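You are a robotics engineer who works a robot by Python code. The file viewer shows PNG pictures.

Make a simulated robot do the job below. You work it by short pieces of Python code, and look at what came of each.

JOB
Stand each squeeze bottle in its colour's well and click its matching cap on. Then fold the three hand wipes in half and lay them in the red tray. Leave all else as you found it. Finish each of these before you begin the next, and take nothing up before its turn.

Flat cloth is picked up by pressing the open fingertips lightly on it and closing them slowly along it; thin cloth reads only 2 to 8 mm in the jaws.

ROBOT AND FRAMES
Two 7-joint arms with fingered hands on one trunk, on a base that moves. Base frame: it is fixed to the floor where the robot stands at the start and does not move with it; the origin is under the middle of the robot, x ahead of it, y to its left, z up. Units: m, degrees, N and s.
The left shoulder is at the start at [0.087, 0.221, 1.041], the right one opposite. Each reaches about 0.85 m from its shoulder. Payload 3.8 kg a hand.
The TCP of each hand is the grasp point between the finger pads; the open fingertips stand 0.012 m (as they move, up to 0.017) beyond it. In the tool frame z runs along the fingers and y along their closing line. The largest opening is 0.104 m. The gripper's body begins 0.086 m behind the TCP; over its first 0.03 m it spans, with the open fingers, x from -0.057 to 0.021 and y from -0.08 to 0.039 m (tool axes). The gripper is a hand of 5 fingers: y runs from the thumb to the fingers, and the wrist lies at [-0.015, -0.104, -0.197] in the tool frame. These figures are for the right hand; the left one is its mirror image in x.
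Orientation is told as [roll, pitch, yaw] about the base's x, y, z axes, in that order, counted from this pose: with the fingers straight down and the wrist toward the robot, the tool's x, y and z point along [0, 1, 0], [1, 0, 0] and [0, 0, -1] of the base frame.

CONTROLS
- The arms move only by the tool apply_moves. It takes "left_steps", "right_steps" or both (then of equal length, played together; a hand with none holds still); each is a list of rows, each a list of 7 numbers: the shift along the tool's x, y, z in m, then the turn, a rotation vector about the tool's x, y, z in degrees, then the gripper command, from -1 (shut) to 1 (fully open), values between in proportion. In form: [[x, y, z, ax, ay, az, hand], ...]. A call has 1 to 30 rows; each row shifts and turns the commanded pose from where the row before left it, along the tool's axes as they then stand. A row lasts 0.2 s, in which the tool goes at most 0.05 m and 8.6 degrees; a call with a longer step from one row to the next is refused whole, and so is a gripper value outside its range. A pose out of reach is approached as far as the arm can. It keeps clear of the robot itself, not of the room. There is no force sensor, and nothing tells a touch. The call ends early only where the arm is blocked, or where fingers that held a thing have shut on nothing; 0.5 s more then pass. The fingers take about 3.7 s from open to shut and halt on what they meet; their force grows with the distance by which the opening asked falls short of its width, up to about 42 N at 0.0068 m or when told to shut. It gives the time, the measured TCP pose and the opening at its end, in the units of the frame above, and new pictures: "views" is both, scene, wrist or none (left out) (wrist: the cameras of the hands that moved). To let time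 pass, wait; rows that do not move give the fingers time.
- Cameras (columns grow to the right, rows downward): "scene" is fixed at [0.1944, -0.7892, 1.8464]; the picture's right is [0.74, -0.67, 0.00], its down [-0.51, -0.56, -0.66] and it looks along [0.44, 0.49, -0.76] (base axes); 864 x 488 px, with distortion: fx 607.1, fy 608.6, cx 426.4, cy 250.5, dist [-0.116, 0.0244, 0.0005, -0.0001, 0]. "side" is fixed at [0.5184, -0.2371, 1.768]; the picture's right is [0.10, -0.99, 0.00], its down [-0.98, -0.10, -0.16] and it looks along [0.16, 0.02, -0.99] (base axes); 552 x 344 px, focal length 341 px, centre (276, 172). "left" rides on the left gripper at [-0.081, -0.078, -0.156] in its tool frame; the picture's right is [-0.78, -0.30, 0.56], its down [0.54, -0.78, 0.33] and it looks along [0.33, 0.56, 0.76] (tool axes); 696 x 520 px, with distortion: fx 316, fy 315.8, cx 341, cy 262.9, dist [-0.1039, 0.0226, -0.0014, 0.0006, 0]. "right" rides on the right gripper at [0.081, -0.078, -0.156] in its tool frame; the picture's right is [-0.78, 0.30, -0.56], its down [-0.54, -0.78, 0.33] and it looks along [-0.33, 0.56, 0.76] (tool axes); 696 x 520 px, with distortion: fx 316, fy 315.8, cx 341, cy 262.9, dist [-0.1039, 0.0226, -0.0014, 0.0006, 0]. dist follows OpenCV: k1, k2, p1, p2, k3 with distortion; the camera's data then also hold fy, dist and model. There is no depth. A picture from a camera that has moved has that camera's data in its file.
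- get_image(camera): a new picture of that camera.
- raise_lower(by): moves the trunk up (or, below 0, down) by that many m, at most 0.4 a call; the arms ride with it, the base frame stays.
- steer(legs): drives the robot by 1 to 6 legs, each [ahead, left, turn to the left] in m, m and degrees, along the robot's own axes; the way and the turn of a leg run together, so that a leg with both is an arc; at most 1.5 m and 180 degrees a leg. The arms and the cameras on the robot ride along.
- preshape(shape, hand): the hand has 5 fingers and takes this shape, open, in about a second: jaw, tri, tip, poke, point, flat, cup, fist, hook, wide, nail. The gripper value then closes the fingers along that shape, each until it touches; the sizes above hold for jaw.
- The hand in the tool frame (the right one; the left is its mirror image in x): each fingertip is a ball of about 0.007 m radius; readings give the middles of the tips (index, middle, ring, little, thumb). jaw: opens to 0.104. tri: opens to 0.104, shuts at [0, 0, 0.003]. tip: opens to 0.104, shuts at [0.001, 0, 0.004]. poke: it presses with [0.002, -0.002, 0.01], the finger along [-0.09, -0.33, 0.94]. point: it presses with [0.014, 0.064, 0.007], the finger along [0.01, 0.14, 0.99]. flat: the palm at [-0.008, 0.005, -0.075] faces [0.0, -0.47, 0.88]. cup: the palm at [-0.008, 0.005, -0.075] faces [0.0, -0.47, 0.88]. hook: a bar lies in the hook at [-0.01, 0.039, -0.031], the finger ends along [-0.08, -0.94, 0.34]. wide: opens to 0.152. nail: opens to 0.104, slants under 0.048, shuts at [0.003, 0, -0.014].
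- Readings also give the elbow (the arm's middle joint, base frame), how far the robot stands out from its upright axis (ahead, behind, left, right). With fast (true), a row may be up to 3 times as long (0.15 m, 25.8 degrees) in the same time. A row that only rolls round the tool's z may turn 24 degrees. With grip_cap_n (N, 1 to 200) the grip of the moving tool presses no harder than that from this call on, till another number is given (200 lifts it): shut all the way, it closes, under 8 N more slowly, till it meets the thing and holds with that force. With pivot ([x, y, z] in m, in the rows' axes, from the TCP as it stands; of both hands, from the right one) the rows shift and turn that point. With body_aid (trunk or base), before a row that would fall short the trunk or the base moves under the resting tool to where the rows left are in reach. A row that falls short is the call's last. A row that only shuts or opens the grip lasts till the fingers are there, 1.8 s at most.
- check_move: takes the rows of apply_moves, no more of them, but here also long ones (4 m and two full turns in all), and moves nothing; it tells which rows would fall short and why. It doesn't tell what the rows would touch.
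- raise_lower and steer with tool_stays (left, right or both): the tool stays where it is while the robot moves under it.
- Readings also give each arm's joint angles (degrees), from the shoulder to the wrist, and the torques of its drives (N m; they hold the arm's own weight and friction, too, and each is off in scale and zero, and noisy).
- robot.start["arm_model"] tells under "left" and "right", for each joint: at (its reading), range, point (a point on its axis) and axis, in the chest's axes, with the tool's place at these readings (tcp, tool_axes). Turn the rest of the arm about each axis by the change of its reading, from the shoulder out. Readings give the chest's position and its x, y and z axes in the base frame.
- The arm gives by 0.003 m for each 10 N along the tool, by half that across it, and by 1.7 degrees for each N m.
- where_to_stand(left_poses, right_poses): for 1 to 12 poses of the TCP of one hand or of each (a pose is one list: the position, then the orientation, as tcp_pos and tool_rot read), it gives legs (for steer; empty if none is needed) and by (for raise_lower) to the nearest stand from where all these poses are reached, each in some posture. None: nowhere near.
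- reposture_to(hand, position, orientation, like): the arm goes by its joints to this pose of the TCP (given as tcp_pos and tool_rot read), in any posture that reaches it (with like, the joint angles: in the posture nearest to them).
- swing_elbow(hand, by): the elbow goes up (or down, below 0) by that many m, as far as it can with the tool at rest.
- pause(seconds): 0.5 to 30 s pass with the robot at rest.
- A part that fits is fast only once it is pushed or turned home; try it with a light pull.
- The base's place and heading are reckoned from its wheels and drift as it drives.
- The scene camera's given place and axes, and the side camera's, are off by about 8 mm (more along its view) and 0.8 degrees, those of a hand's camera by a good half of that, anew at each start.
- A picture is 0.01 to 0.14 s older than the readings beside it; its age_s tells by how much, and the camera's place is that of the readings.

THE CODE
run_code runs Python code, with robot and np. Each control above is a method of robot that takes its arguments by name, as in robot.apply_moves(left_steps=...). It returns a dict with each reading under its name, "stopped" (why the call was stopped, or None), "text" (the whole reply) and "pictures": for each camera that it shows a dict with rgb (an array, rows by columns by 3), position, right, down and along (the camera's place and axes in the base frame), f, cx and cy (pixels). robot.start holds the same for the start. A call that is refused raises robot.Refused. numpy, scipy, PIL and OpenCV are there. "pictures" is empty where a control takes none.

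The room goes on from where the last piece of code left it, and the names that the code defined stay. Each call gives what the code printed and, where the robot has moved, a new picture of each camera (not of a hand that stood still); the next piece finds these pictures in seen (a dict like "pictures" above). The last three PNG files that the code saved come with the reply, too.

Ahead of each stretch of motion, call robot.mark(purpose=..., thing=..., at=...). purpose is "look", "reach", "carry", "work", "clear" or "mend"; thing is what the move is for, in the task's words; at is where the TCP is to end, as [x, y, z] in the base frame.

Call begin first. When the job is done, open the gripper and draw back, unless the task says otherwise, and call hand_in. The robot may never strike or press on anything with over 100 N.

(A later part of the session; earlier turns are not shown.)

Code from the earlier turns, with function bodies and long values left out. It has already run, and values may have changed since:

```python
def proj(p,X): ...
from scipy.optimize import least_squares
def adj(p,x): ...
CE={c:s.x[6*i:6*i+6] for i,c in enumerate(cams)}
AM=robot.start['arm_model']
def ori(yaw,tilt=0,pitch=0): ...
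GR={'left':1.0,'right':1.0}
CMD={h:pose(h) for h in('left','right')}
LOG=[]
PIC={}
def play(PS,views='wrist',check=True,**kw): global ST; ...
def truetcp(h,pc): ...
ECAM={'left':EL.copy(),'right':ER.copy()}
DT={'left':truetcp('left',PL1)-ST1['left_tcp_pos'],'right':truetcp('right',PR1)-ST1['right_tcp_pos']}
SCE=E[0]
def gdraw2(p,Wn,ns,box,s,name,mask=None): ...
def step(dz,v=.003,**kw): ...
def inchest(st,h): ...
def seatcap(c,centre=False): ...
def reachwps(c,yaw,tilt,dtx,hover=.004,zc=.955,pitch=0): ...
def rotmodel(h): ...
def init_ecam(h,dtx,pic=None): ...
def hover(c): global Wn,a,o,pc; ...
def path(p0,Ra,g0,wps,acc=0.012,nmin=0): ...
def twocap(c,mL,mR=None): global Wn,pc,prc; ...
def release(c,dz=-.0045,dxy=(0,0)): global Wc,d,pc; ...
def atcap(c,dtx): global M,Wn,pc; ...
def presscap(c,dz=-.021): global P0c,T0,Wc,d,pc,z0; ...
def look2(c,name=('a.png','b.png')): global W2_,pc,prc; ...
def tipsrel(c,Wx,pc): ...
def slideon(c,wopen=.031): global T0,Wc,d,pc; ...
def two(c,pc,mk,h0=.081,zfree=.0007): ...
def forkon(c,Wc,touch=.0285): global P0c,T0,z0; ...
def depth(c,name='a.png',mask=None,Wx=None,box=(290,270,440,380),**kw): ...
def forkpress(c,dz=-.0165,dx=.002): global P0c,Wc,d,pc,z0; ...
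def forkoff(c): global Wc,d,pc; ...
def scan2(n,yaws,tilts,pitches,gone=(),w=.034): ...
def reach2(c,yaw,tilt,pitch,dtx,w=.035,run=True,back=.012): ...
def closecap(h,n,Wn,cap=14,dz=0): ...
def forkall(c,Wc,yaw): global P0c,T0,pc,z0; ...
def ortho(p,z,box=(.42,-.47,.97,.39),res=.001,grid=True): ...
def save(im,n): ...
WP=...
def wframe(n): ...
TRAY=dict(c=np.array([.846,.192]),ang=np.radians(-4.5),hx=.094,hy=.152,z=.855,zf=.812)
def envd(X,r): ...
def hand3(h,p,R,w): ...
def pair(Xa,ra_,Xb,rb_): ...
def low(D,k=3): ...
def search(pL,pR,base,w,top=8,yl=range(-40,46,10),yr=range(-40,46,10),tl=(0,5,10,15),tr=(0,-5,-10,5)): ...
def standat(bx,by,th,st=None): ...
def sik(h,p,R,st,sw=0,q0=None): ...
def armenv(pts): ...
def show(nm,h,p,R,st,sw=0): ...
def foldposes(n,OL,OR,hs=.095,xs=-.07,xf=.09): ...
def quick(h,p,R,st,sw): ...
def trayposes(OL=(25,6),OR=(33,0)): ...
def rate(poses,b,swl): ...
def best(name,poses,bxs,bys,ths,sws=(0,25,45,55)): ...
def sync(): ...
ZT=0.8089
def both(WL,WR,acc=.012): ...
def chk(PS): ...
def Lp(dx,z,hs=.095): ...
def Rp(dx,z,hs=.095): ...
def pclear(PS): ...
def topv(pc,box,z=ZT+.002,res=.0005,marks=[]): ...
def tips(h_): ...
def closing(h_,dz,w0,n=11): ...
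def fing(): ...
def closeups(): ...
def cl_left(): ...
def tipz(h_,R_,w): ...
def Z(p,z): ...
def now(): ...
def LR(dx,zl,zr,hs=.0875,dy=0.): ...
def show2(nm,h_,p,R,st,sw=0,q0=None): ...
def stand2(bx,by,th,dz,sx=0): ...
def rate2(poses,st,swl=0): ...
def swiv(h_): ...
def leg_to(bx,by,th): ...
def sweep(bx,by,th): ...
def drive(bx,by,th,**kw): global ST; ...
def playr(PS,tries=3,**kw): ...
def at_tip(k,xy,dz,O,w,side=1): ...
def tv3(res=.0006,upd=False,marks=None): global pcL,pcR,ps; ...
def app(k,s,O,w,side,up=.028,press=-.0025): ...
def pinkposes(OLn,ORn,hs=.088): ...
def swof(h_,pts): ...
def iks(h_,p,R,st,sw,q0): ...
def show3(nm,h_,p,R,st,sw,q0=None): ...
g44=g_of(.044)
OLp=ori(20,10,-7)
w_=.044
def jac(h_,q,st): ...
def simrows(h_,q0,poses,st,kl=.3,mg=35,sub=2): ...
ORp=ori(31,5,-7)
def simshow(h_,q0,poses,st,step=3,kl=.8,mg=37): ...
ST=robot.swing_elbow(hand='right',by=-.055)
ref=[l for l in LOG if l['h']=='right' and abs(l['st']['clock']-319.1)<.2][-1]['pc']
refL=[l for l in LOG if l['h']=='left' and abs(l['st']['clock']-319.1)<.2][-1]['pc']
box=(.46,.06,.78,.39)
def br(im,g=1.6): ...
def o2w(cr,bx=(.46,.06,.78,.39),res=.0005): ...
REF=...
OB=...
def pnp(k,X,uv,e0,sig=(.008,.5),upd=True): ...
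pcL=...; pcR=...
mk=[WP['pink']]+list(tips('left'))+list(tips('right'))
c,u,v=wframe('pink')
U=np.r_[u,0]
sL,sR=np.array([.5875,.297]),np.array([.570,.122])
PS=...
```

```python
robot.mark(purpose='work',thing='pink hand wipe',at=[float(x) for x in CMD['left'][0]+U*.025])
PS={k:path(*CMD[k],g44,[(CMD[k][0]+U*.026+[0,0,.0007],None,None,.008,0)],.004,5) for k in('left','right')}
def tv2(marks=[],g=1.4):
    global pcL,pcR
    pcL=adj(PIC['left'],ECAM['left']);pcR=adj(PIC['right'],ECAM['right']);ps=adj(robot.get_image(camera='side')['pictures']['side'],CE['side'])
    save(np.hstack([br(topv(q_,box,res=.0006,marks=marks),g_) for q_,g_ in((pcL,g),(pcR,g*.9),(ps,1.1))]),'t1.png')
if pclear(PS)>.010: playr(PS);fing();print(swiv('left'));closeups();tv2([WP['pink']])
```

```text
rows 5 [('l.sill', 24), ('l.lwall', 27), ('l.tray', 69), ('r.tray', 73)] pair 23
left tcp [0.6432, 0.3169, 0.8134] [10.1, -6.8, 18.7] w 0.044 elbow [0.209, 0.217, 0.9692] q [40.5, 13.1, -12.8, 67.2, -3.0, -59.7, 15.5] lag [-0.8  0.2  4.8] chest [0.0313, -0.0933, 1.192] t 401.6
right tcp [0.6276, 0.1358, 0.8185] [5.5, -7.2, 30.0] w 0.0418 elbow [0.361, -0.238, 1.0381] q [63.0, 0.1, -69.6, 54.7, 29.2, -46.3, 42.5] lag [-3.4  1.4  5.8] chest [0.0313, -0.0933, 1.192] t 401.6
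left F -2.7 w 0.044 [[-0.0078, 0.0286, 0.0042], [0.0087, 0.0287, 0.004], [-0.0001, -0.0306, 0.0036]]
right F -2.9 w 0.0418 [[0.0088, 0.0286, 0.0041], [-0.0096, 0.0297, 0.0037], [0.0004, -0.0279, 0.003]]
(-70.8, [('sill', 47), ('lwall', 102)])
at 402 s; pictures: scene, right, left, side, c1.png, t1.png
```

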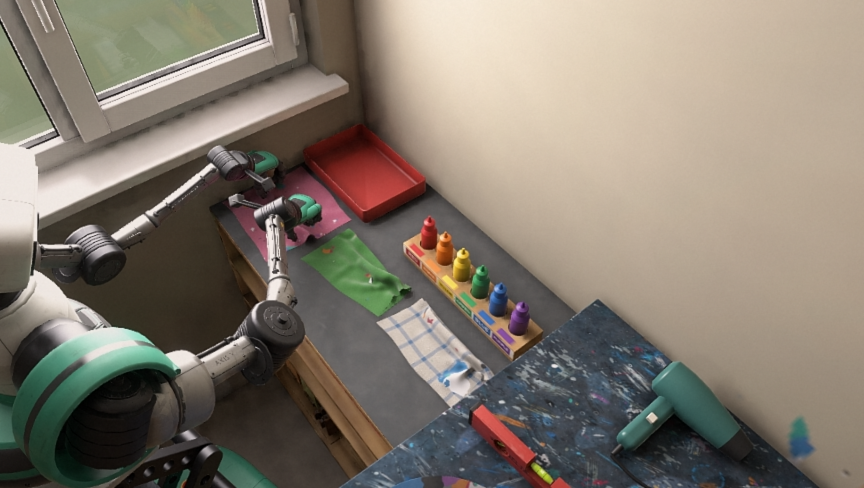

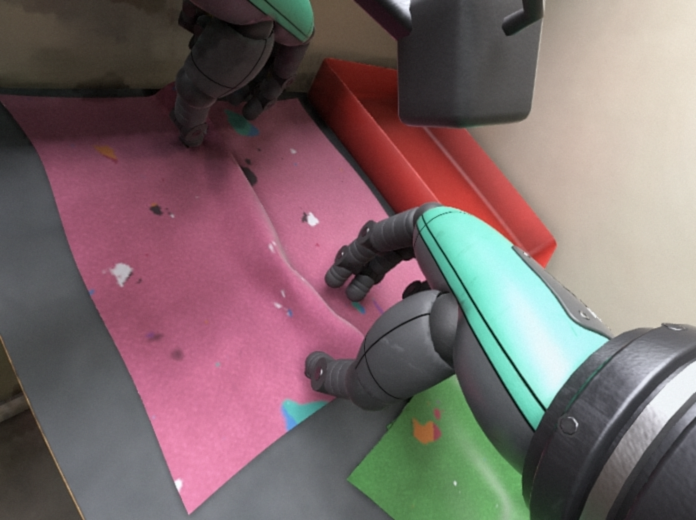

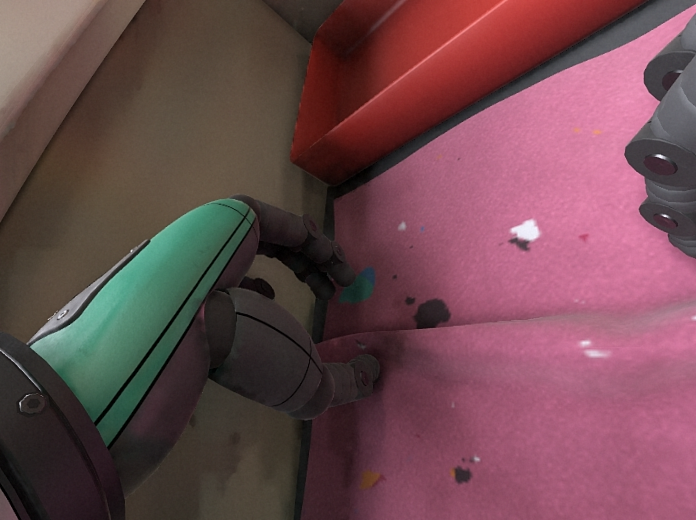

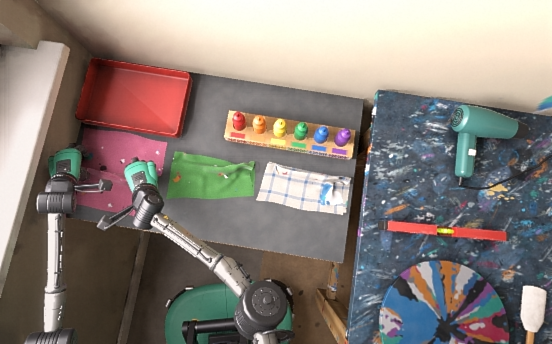

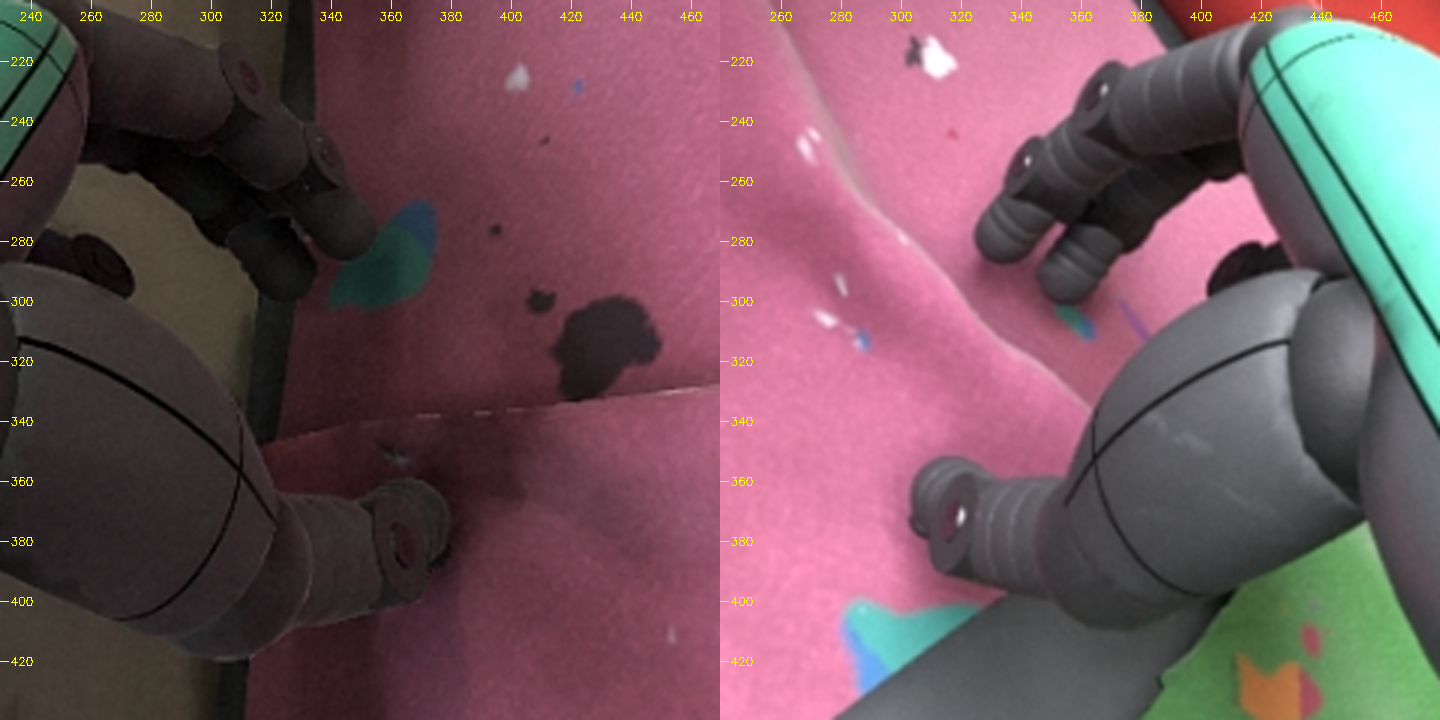

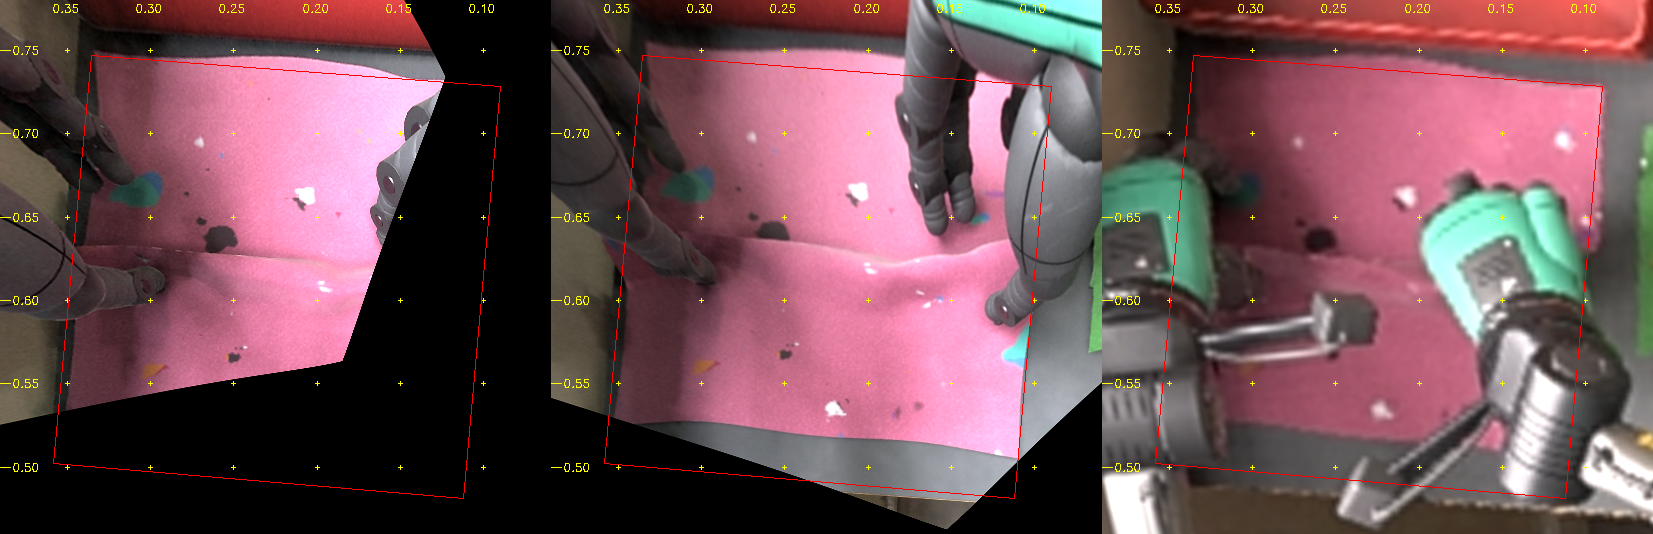

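```python
OLc,ORc=ori(20,8,-4.6),ori(31,5,-3.9)
def repiv(k,O,w,dz=0,side=-1,w0=None):
    t0=np.array([0,side*((w0 or w)/2+.007),.003]);t=np.array([0,side*(w/2+.007),.003]);return CMD[k][0]+CMD[k][1]@t0-O@t+[0,0,dz]
PS={}
for k,O in(('left',OLc),('right',ORc)):
    p_=repiv(k,O,w_,.0005)
    PS[k]=[(p_,O,g44)]*2+[(p_+[0,0,.00002*(i%2)],O,-1.) for i in range(1,11)]
if pclear({k:PS[k][:2] for k in PS})>.010:
    playr(PS,tries=2);fing();now();closeups();tv2();print(swiv('left'))
```

```text
rows 2 [('l.sill', 16), ('l.lwall', 22), ('l.tray', 68), ('r.tray', 71)] pair 27
left tcp [0.6453, 0.3156, 0.8104] [7.8, -4.7, 19.4] w 0.0 elbow [0.2151, 0.2161, 0.9741] q [42.0, 12.8, -11.9, 65.0, -0.6, -60.6, 14.7] lag [ 1.2 -1.5  2.4] chest [0.033, -0.0931, 1.1921] t 406.6
right tcp [0.6307, 0.1354, 0.8157] [5.2, -4.0, 30.6] w 0.0 elbow [0.364, -0.2271, 1.0497] q [65.6, -1.9, -71.1, 49.9, 35.3, -46.9, 38.9] lag [-0.5  0.7  4.1] chest [0.033, -0.0931, 1.1921] t 406.6
left F 0.6 w 0.0 [[-0.009, -0.0006, 0.0029], [0.0087, -0.0019, 0.0026], [-0.0007, -0.0084, 0.0046]]
right F -2.4 w 0.0 [[0.0092, -0.0004, 0.0035], [-0.0096, -0.0031, 0.0024], [0.0031, -0.0127, 0.0019]]
left [[-10.0, -1.0, 2.0], [9.0, -1.0, 0.0], [-0.0, -7.0, 2.0]]
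right [[10.0, -0.0, 0.0], [-8.0, -4.0, -1.0], [3.0, -12.0, -1.0]]
(-71.6, [('sill', 40), ('lwall', 95)])
at 407 s; pictures: scene, right, left, side, c1.png, t1.png
```

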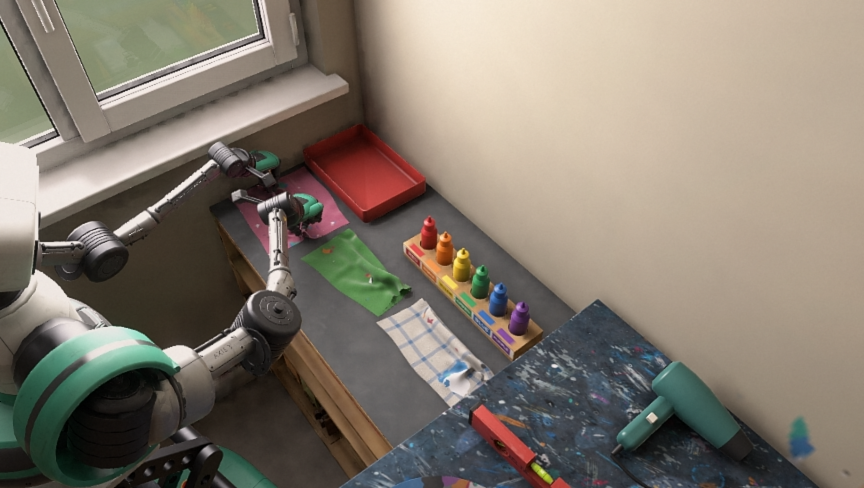

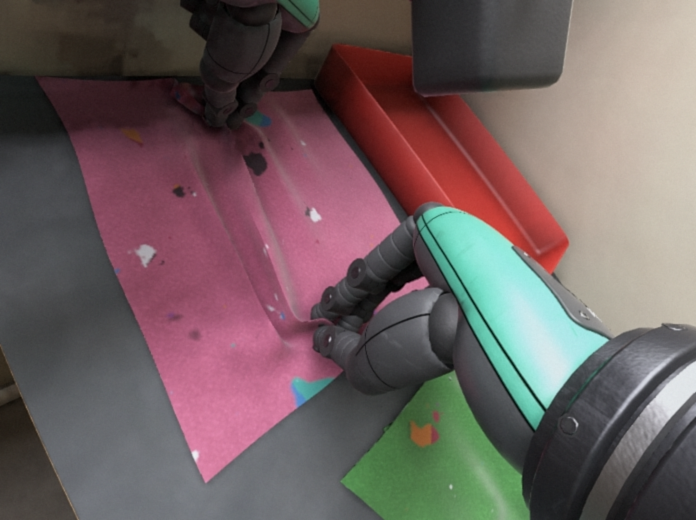

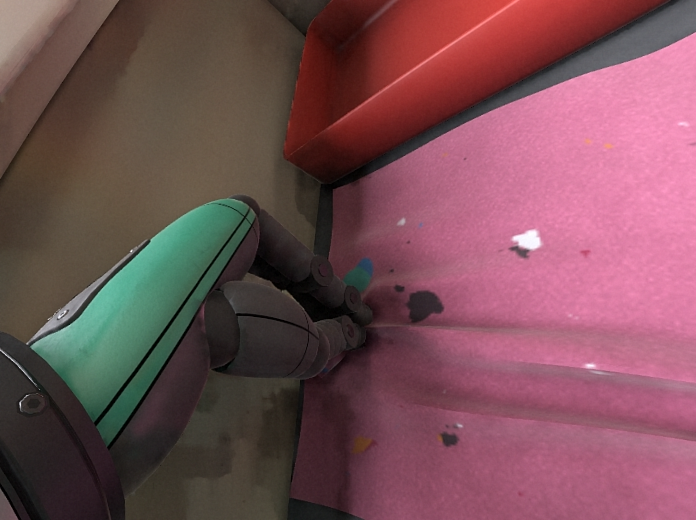

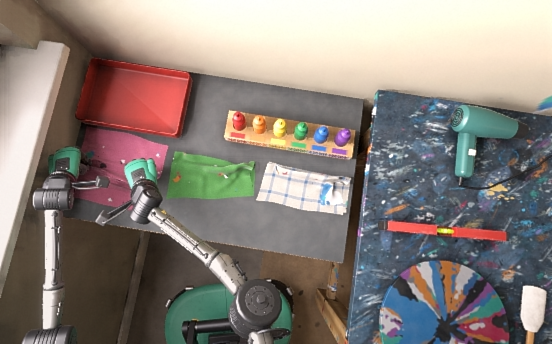

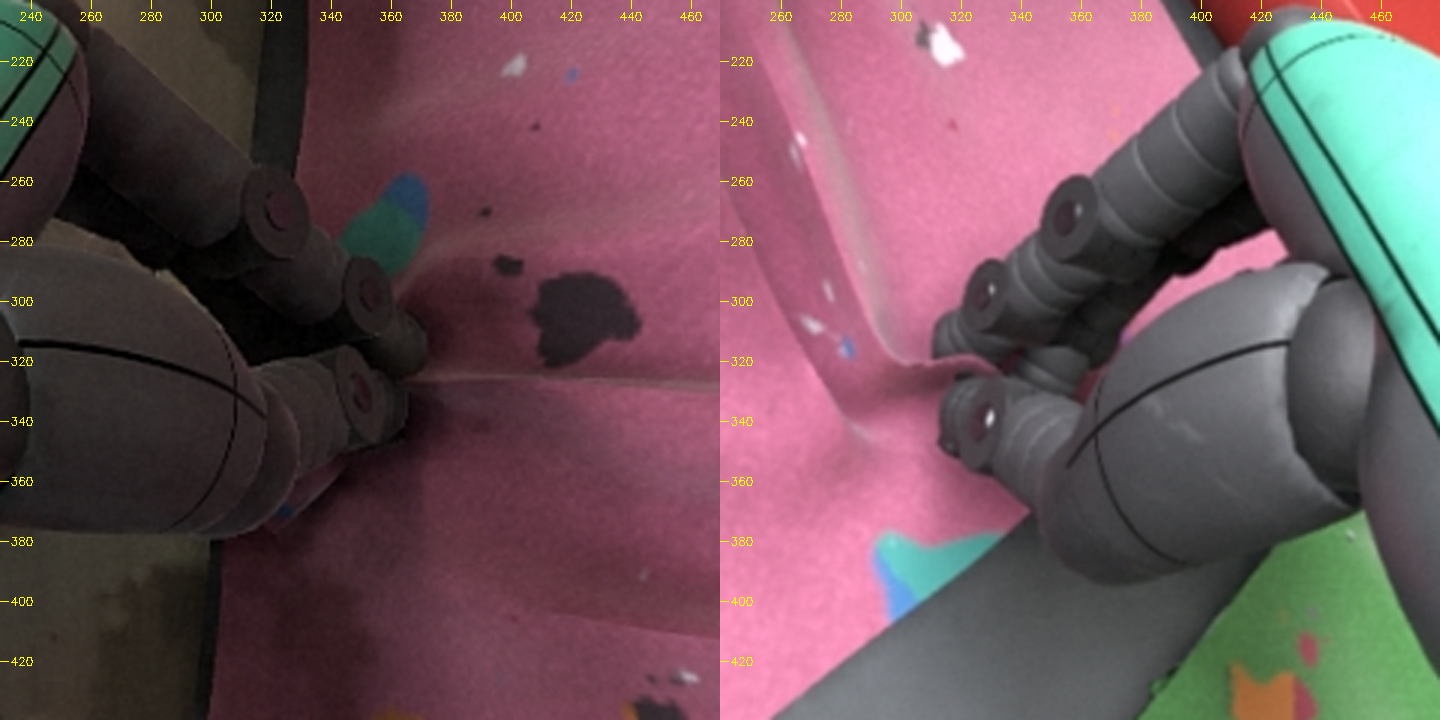

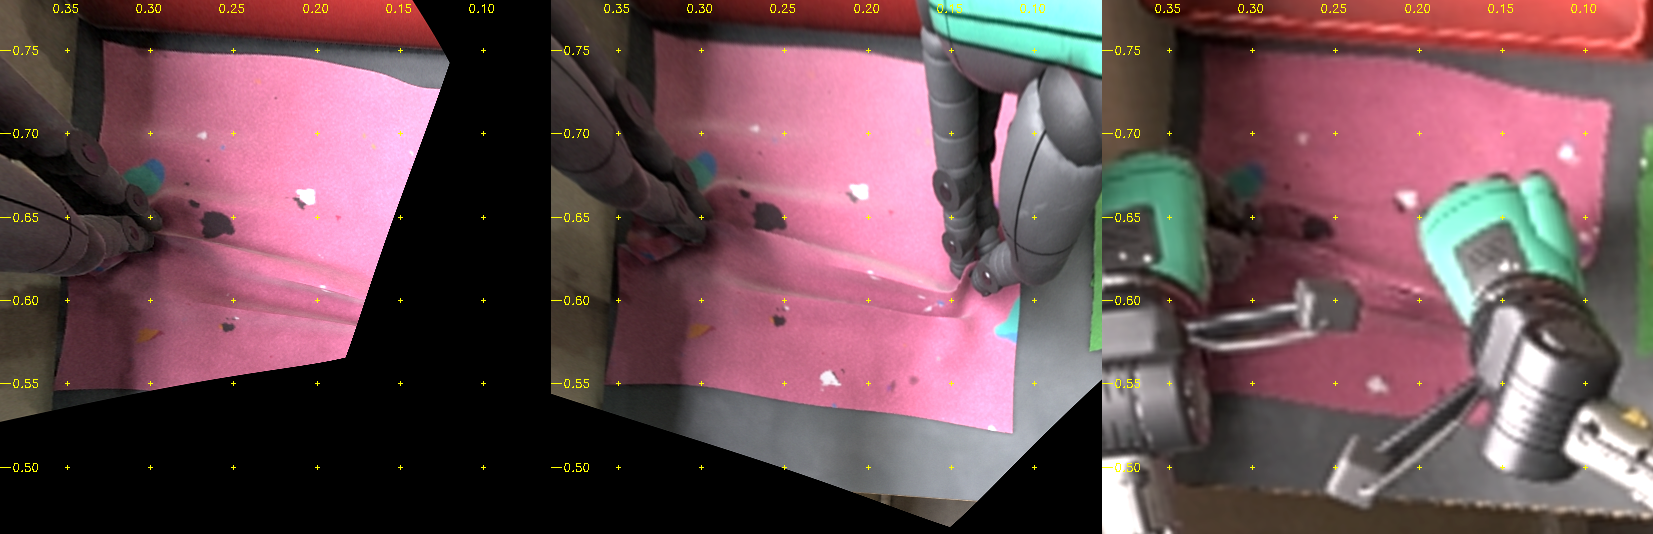

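```python
psd=adj(robot.get_image(camera='side')['pictures']['side'],CE['side']);psc=adj(robot.get_image(camera='scene')['pictures']['scene'],SCE)
def rect(T,hx=None,hy=None):
    a=T['ang'];ux=np.array([np.cos(a),np.sin(a)]);uy=np.array([-np.sin(a),np.cos(a)]);hx=hx or T['hx'];hy=hy or T['hy']
    return np.array([T['c'][:2]+ux*hx*i+uy*hy*j for i,j in((1,1),(1,-1),(-1,-1),(-1,1))])
print(TRAY)
bt=(.72,0.0,.99,.39)
ims=[br(topv(q_,bt,z=.855,res=.0006,marks=[rect(TRAY)]),1.3) for q_ in(psd,psc,ref,refL)]
save(np.vstack([np.hstack(ims[:2]),np.hstack(ims[2:])]),'t1.png')
bs=(.45,.25,.99,.5);sill=np.array([[.45,.345-.0635*.18],[.95,.345-.0635*.68]])
save(np.hstack([topv(q_,bs,z=1.006,res=.0008,marks=[sill]) for q_ in(psd,psc,refL)]),'t2.png')
```

```text
{'c': array([0.846, 0.192]), 'ang': np.float64(-0.07853981633974483), 'hx': 0.094, 'hy': 0.152, 'z': 0.855, 'zf': 0.812}
at 407 s; pictures: t1.png, t2.png
```

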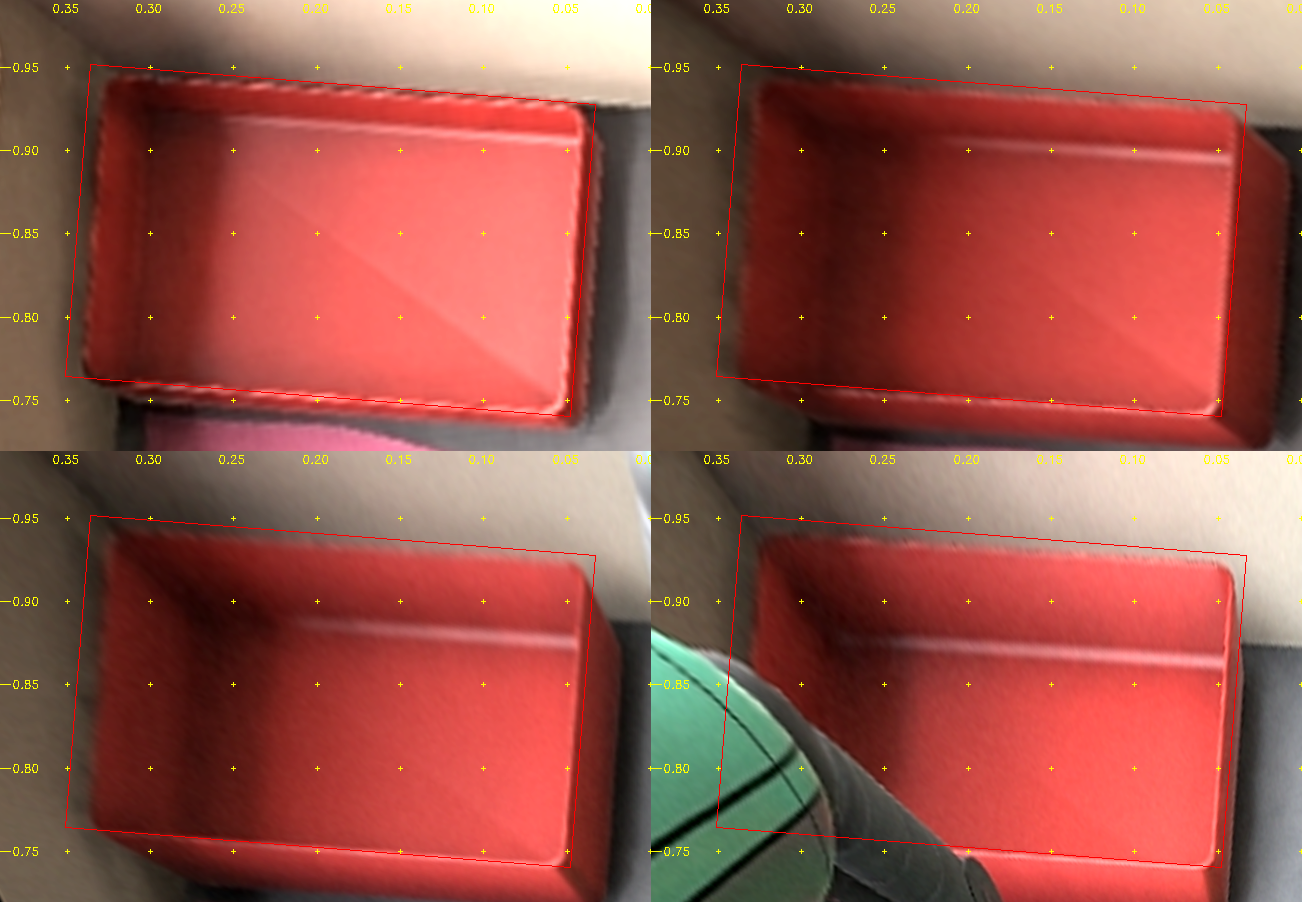

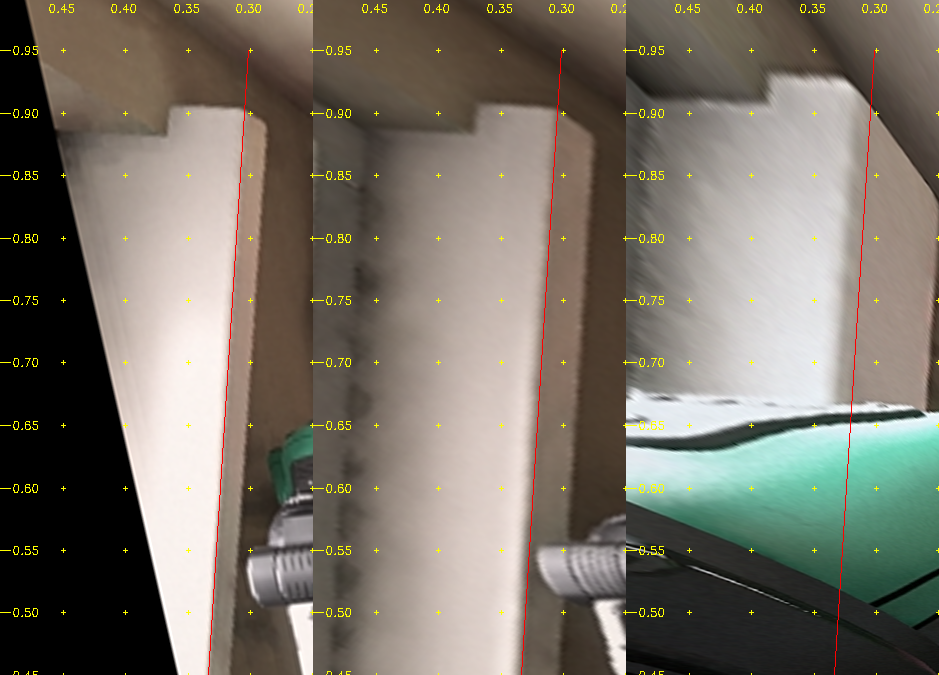

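```python
TRAY.update(c=np.array([.845,.190]),ang=np.radians(-3.8),hx=.0915,hy=.1455,z=.853)
UX=np.array([np.cos(TRAY['ang']),np.sin(TRAY['ang'])]);UY=np.array([-UX[1],UX[0]])
print(robot.start['stands out'],ST['stands out'],sorted({tuple(np.round(l['st']['robot x, y, heading'],2)) for l in LOG}))
bb=(.0,-.55,.62,.42);bx,by,th=ST['robot x, y, heading'];a_=np.radians(th)
def basebox(f=.235,hw=.28): return np.array([[bx+i*np.cos(a_)-j*np.sin(a_),by+i*np.sin(a_)+j*np.cos(a_)] for i,j in((f,hw),(f,-hw),(-.2,-hw),(-.2,hw))])
edge=np.array([[.49,.36],[.44,-.436]])
sd=[l for l in [psd]][0]
save(np.vstack([np.hstack([br(topv(sd,bb,z=z_,res=.0012,marks=[basebox(),edge]),1.5) for z_ in(.08,.25)]),np.hstack([br(topv(psc,bb,z=z_,res=.0012,marks=[basebox(),edge]),1.8) for z_ in(.0,.25)])]),'t1.png')
```

```text
[0.66, 0.32, 0.37, 0.54] [0.71, 0.35, 0.35, 0.35] [(np.float64(0.04), np.float64(-0.1), np.float64(11.0)), (np.float64(0.08), np.float64(-0.07), np.float64(-16.5)), (np.float64(0.08), np.float64(-0.07), np.float64(-16.4)), (np.float64(0.18), np.float64(-0.1), np.float64(-16.6)), (np.float64(0.18), np.float64(-0.1), np.float64(-16.5)), (np.float64(0.18), np.float64(-0.1), np.float64(-4.3)), (np.float64(0.18), np.float64(-0.09), np.float64(-4.3))]
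at 407 s; pictures: t1.png
```

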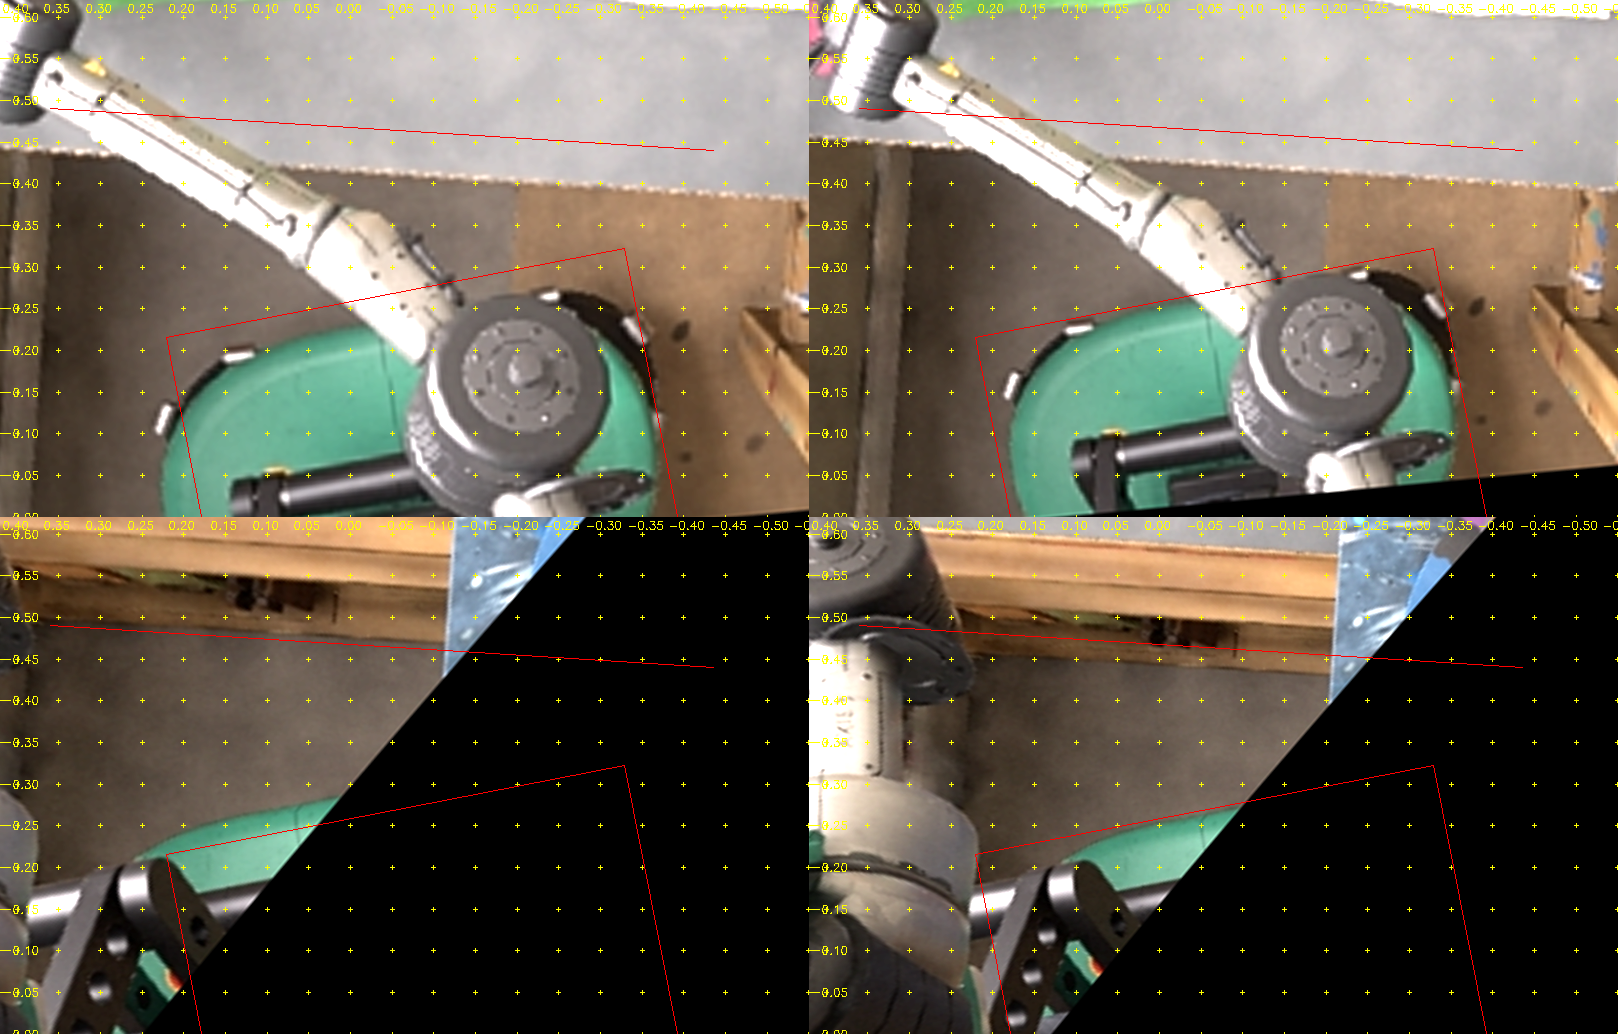

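```python
P={}
for cam in ['scene','side','left','right']:
    r=robot.get_image(camera=cam)
    P[cam]=r['pictures'][cam]
from PIL import Image
Image.fromarray(P['scene']['rgb']).resize((1296,732),Image.LANCZOS).save('a.png')
Image.fromarray(P['side']['rgb']).resize((1104,688),Image.LANCZOS).save('b.png')
Image.fromarray(np.hstack([P['left']['rgb'],P['right']['rgb']])).save('c.png')
```

```text
at 407 s; pictures: a.png, b.png, c.png
```

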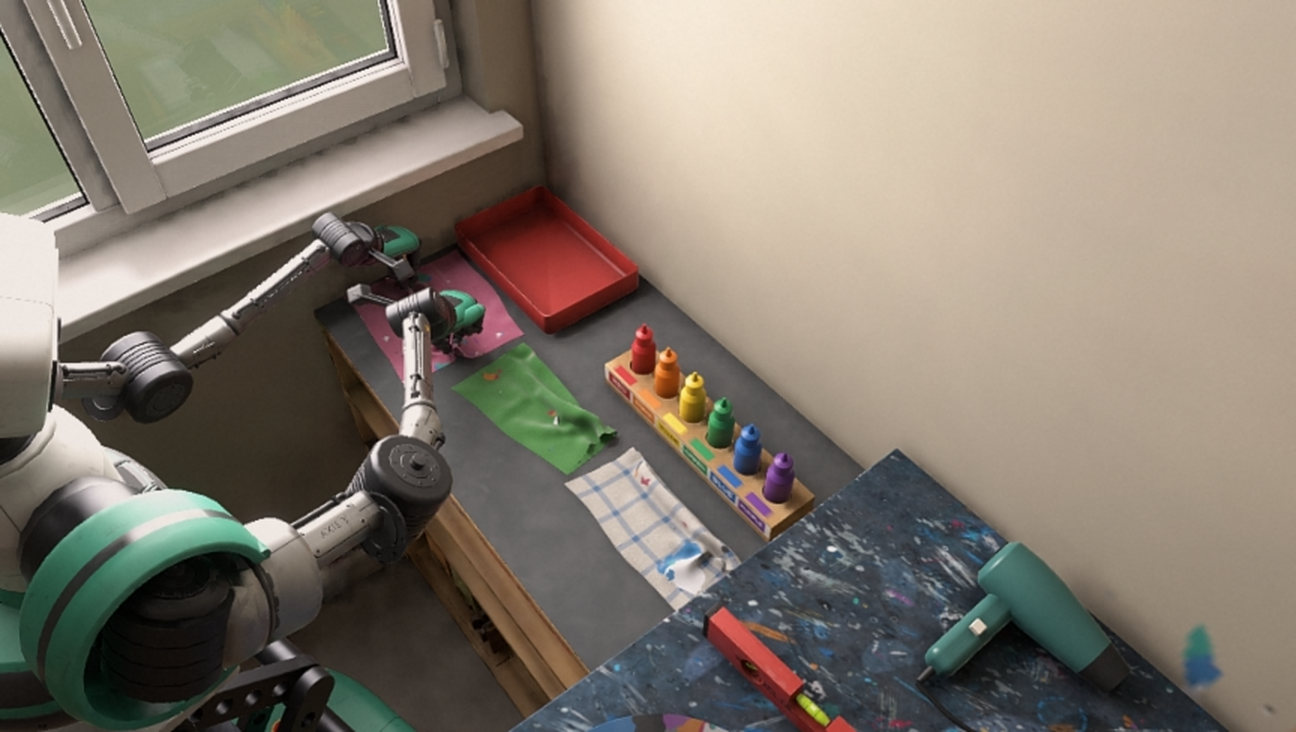

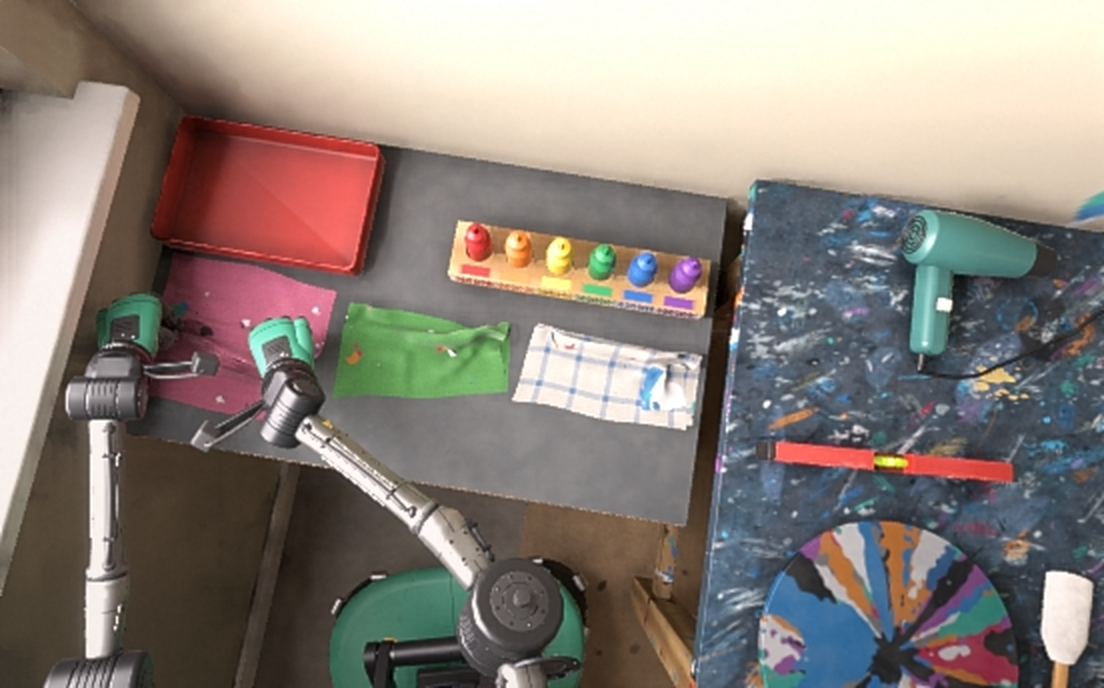

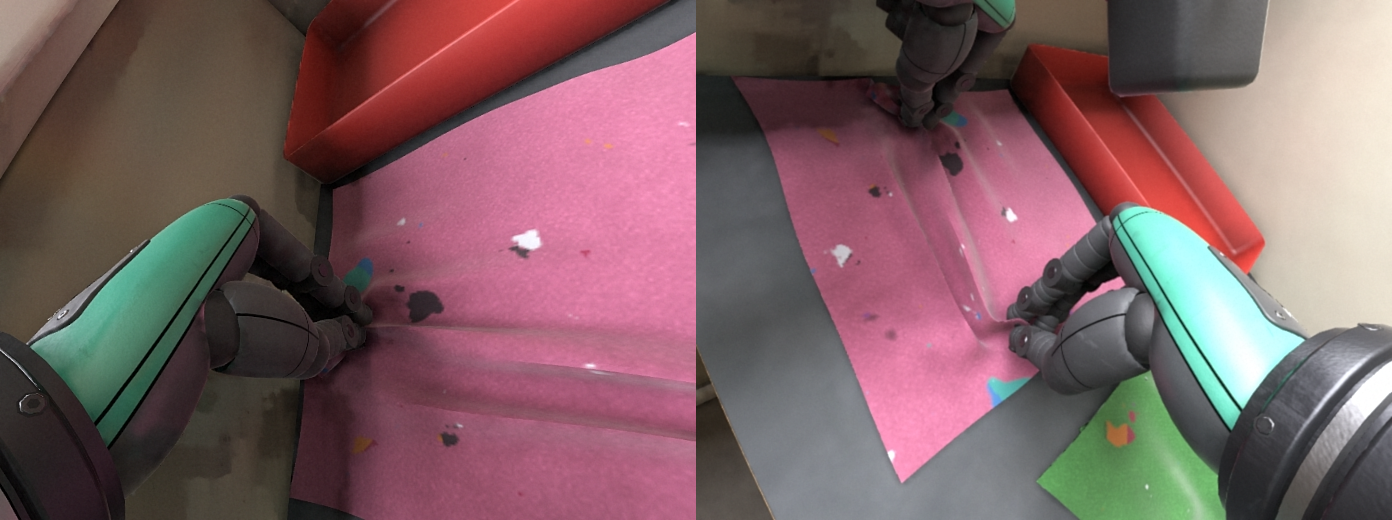

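```python
print(np.array(AM['left']['range']).round(0).tolist());print(np.array(AM['right']['range']).round(0).tolist())
def TP(a,b,z): 
    p=TRAY['c']+a*UX+b*UY;return np.array([p[0],p[1],z])
qL=np.array(ST['left_joint angles']);qR=np.array(ST['right_joint angles'])
print(swiv('left'),swiv('right'))
for (bx,by,th) in [(0.185,-0.09,11),(0.185,-0.06,9),(0.185,-0.04,8)]:
    st=standat(bx,by,th)
    for pit in(-12,-20):
        print('stand',bx,by,th,'pitch',pit)
        pl=TP(.05,.08,.828);pr=TP(.05,-.091,.828);RL=ori(18,10,pit);RR_=ori(31,5,pit)
        show3('end','left',pl,RL,st,-72,qL);show3('end','right',pr,RR_,st,-10,qR)
        print('   pair',round(1000*pair(*hand3('left',pl,RL,.03),*hand3('right',pr,RR_,.03))))
```

```text
[[-66.0, 170.0], [-23.0, 147.0], [-147.0, 147.0], [2.0, 144.0], [-164.0, 164.0], [-115.0, 115.0], [-172.0, 172.0]]
[[-66.0, 170.0], [-23.0, 147.0], [-147.0, 147.0], [2.0, 144.0], [-164.0, 164.0], [-115.0, 115.0], [-172.0, 172.0]]
(-71.6, [('sill', 40), ('lwall', 95)]) (-31.0, [('hi', 192), ('tray', 236)])
stand 0.185 -0.09 11 pitch -12
  end         l sw -72 [ 67   1 -19  22 -11 -38  25] err 0.0 d 0.62 lim 20 elbow [0.45 0.18 1.07] [('sill', 75)] [('tray', -5)]
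  end         r sw -10 [ 78 -12 -96  11  87 -23   7] err 1.8 d 0.62 lim 9 elbow [ 0.51 -0.16  1.1 ] [('bottles', 72)] [('tray', -7)]
   pair 25
stand 0.185 -0.09 11 pitch -20
  end         l sw -72 [ 56   3 -19  38 -17 -36  29] err 0.0 d 0.61 lim 26 elbow [0.42 0.19 1.02] [('sill', 75)] [('tray', -2)]
  end         r sw -10 [ 73   0 -87  34  43 -19  43] err 0.0 d 0.61 lim 22 elbow [ 0.53 -0.22  1.08] [('bottles', 53)] [('tray', -3)]
   pair 26
stand 0.185 -0.06 9 pitch -12
  end         l sw -72 [ 60   2 -20  35 -12 -45  27] err 0.0 d 0.61 lim 25 elbow [0.44 0.2  1.04] [('sill', 61)] [('tray', -5)]
  end         r sw -10 [ 76  -5 -86  24  70 -25  15] err 0.0 d 0.62 lim 18 elbow [ 0.52 -0.18  1.09] [('bottles', 69)] [('tray', -7)]
   pair 25
stand 0.185 -0.06 9 pitch -20
  end         l sw -71 [ 52   4 -20  45 -19 -41  31] err 0.0 d 0.60 lim 26 elbow [0.42 0.21 1.01] [('sill', 52)] [('tray', -2)]
  end         r sw -10 [ 73   3 -87  39  43 -20  42] err 0.0 d 0.60 lim 26 elbow [ 0.52 -0.22  1.08] [('bottles', 53)] [('tray', -3)]
   pair 26
stand 0.185 -0.04 8 pitch -12
  end         l sw -71 [ 58   2 -20  39 -14 -48  29] err 0.0 d 0.60 lim 25 elbow [0.44 0.22 1.03] [('sill', 45)] [('tray', -5)]
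  end         r sw -9 [ 76  -1 -86  30  68 -26  17] err 0.0 d 0.61 lim 22 elbow [ 0.52 -0.18  1.09] [('bottles', 68)] [('tray', -7)]
   pair 25
stand 0.185 -0.04 8 pitch -20
  end         l sw -72 [ 51   4 -20  48 -20 -43  33] err 0.0 d 0.59 lim 26 elbow [0.42 0.22 1.  ] [('sill', 38)] [('tray', -2)]
  end         r sw -10 [ 73   6 -87  42  43 -20  41] err 0.0 d 0.60 lim 28 elbow [ 0.52 -0.22  1.07] [('bottles', 53)] [('tray', -3)]
   pair 26
at 407 s; pictures: none, as the robot has not moved
```

```python
pl0,RL0=CMD['left'];pr0,RR0=CMD['right'];print(pl0,pr0,GR)
RL1=ori(19,11,-6);RR1=ori(31,5,-6)
dl=[np.array([-.004,-.012,.030]),np.array([-.018,-.040,.075]),np.array([-.036,-.058,.135])]
dr=[np.array([-.002,-.012,.033]),np.array([-.012,-.040,.081]),np.array([-.028,-.058,.142])]
WL=[(pl0+dl[0],None,None,.012,.01),(pl0+dl[1],RL1,None,.025,.02),(pl0+dl[2],None,None,.03,0)]
WR=[(pr0+dr[0],None,None,.012,.01),(pr0+dr[1],RR1,None,.025,.02),(pr0+dr[2],None,None,.03,0)]
PS=both(WL,WR);pclear(PS)
simshow('left',qL,PS['left'],ST,2);simshow('right',qR,PS['right'],ST,3);
```

```text
[0.6441 0.3171 0.808 ] [0.6312 0.1347 0.8116] {'left': -1.0, 'right': -1.0}
rows 9 [('l.sill', 7), ('l.lwall', 25), ('l.tray', 77), ('r.tray', 80)] pair 18
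    0 [0.64 0.31 0.81] [ 41  14 -12  68   1 -62  14] sw -71 err 0 elbow [0.21 0.22 0.97] [('sill', 37)]
    2 [0.64 0.31 0.84] [ 41  14 -12  72   0 -66  15] sw -71 err 0 elbow [0.21 0.22 0.97] [('sill', 46)]
    4 [0.63 0.29 0.87] [ 39  14 -13  81  -2 -73  15] sw -71 err 0 elbow [0.2  0.22 0.97] [('sill', 55)]
    6 [0.62 0.27 0.92] [ 40  14 -14  90  -2 -82  15] sw -71 err 0 elbow [0.2  0.22 0.97] [('sill', 55)]
    8 [0.61 0.26 0.94] [ 41  14 -14  93  -2 -86  14] sw -71 err 0 elbow [0.21 0.22 0.97] [('sill', 54)]
    8 [0.61 0.26 0.94] [ 41  14 -14  93  -2 -86  14] sw -71 err 0 elbow [0.21 0.22 0.97] [('sill', 54)]
    0 [0.63 0.13 0.82] [ 66  -1 -72  52  35 -48  41] sw -30 err 0 elbow [ 0.37 -0.23  1.05] [('hi', 191)]
    3 [0.63 0.12 0.86] [ 69   5 -74  63  37 -53  44] sw -26 err 0 elbow [ 0.38 -0.26  1.06] [('hi', 173)]
    6 [0.61 0.08 0.93] [ 72  15 -72  82  39 -63  48] sw -24 err 0 elbow [ 0.39 -0.31  1.08] [('hi', 152)]
    8 [0.6  0.08 0.95] [ 74  17 -70  86  41 -66  48] sw -24 err 0 elbow [ 0.4  -0.32  1.09] [('hi', 153)]
at 407 s; pictures: none, as the robot has not moved
```

```python
for p_,R_,g_ in PS['left']: print(p_.round(3),low(envd(*hand3('left',p_+DT['left'],R_,0)),2))
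WL=[(pl0+np.array([-.003,-.010,.018]),None,None,.012,.01),(pl0+np.array([-.008,-.026,.045]),ori(19.5,10,-5),None,.02,0)]
WR=[(pr0+np.array([-.002,-.010,.020]),None,None,.012,.01),(pr0+np.array([-.005,-.026,.050]),ori(31,5,-5),None,.02,0)]
PS=both(WL,WR);pclear(PS)
robot.mark(purpose='work',thing='pink hand wipe',at=[float(x) for x in WL[-1][0]])
playr(PS);print(swiv('left'))
save(np.hstack([PIC['left']['rgb'],PIC['right']['rgb']]),'c.png')
```

```text
[0.643 0.314 0.815] [('sill', 19), ('lwall', 25)]
[0.642 0.31  0.826] [('sill', 19), ('lwall', 30)]
[0.64  0.305 0.836] [('sill', 16), ('lwall', 35)]
[0.636 0.298 0.85 ] [('sill', 12), ('lwall', 44)]
[0.63  0.285 0.87 ] [('sill', 7), ('lwall', 59)]
[0.623 0.275 0.892] [('sill', 16), ('lwall', 71)]
[0.616 0.267 0.918] [('sill', 25), ('lwall', 80)]
[0.61  0.261 0.936] [('sill', 33), ('lwall', 88)]
[0.608 0.259 0.943] [('sill', 36), ('lwall', 91)]
rows 5 [('l.sill', 15), ('l.lwall', 26), ('l.tray', 77), ('r.tray', 80)] pair 22
left tcp [0.6374, 0.2903, 0.8543] [9.8, -5.4, 18.6] w 0.0 elbow [0.2111, 0.2118, 0.968] q [40.6, 12.3, -13.5, 75.6, -2.9, -69.6, 15.5] lag [ 1.3 -0.8  1.3] chest [0.0335, -0.0925, 1.1916] t 408.1
right tcp [0.6264, 0.1094, 0.8641] [5.2, -5.0, 30.3] w 0.0 elbow [0.382, -0.2751, 1.062] q [68.7, 8.2, -73.3, 66.6, 37.4, -53.6, 44.4] lag [0.2 0.7 2.5] chest [0.0335, -0.0925, 1.1916] t 408.1
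(-71.6, [('sill', 60), ('lwall', 115)])
at 408 s; pictures: scene, right, left, side, c.png
```

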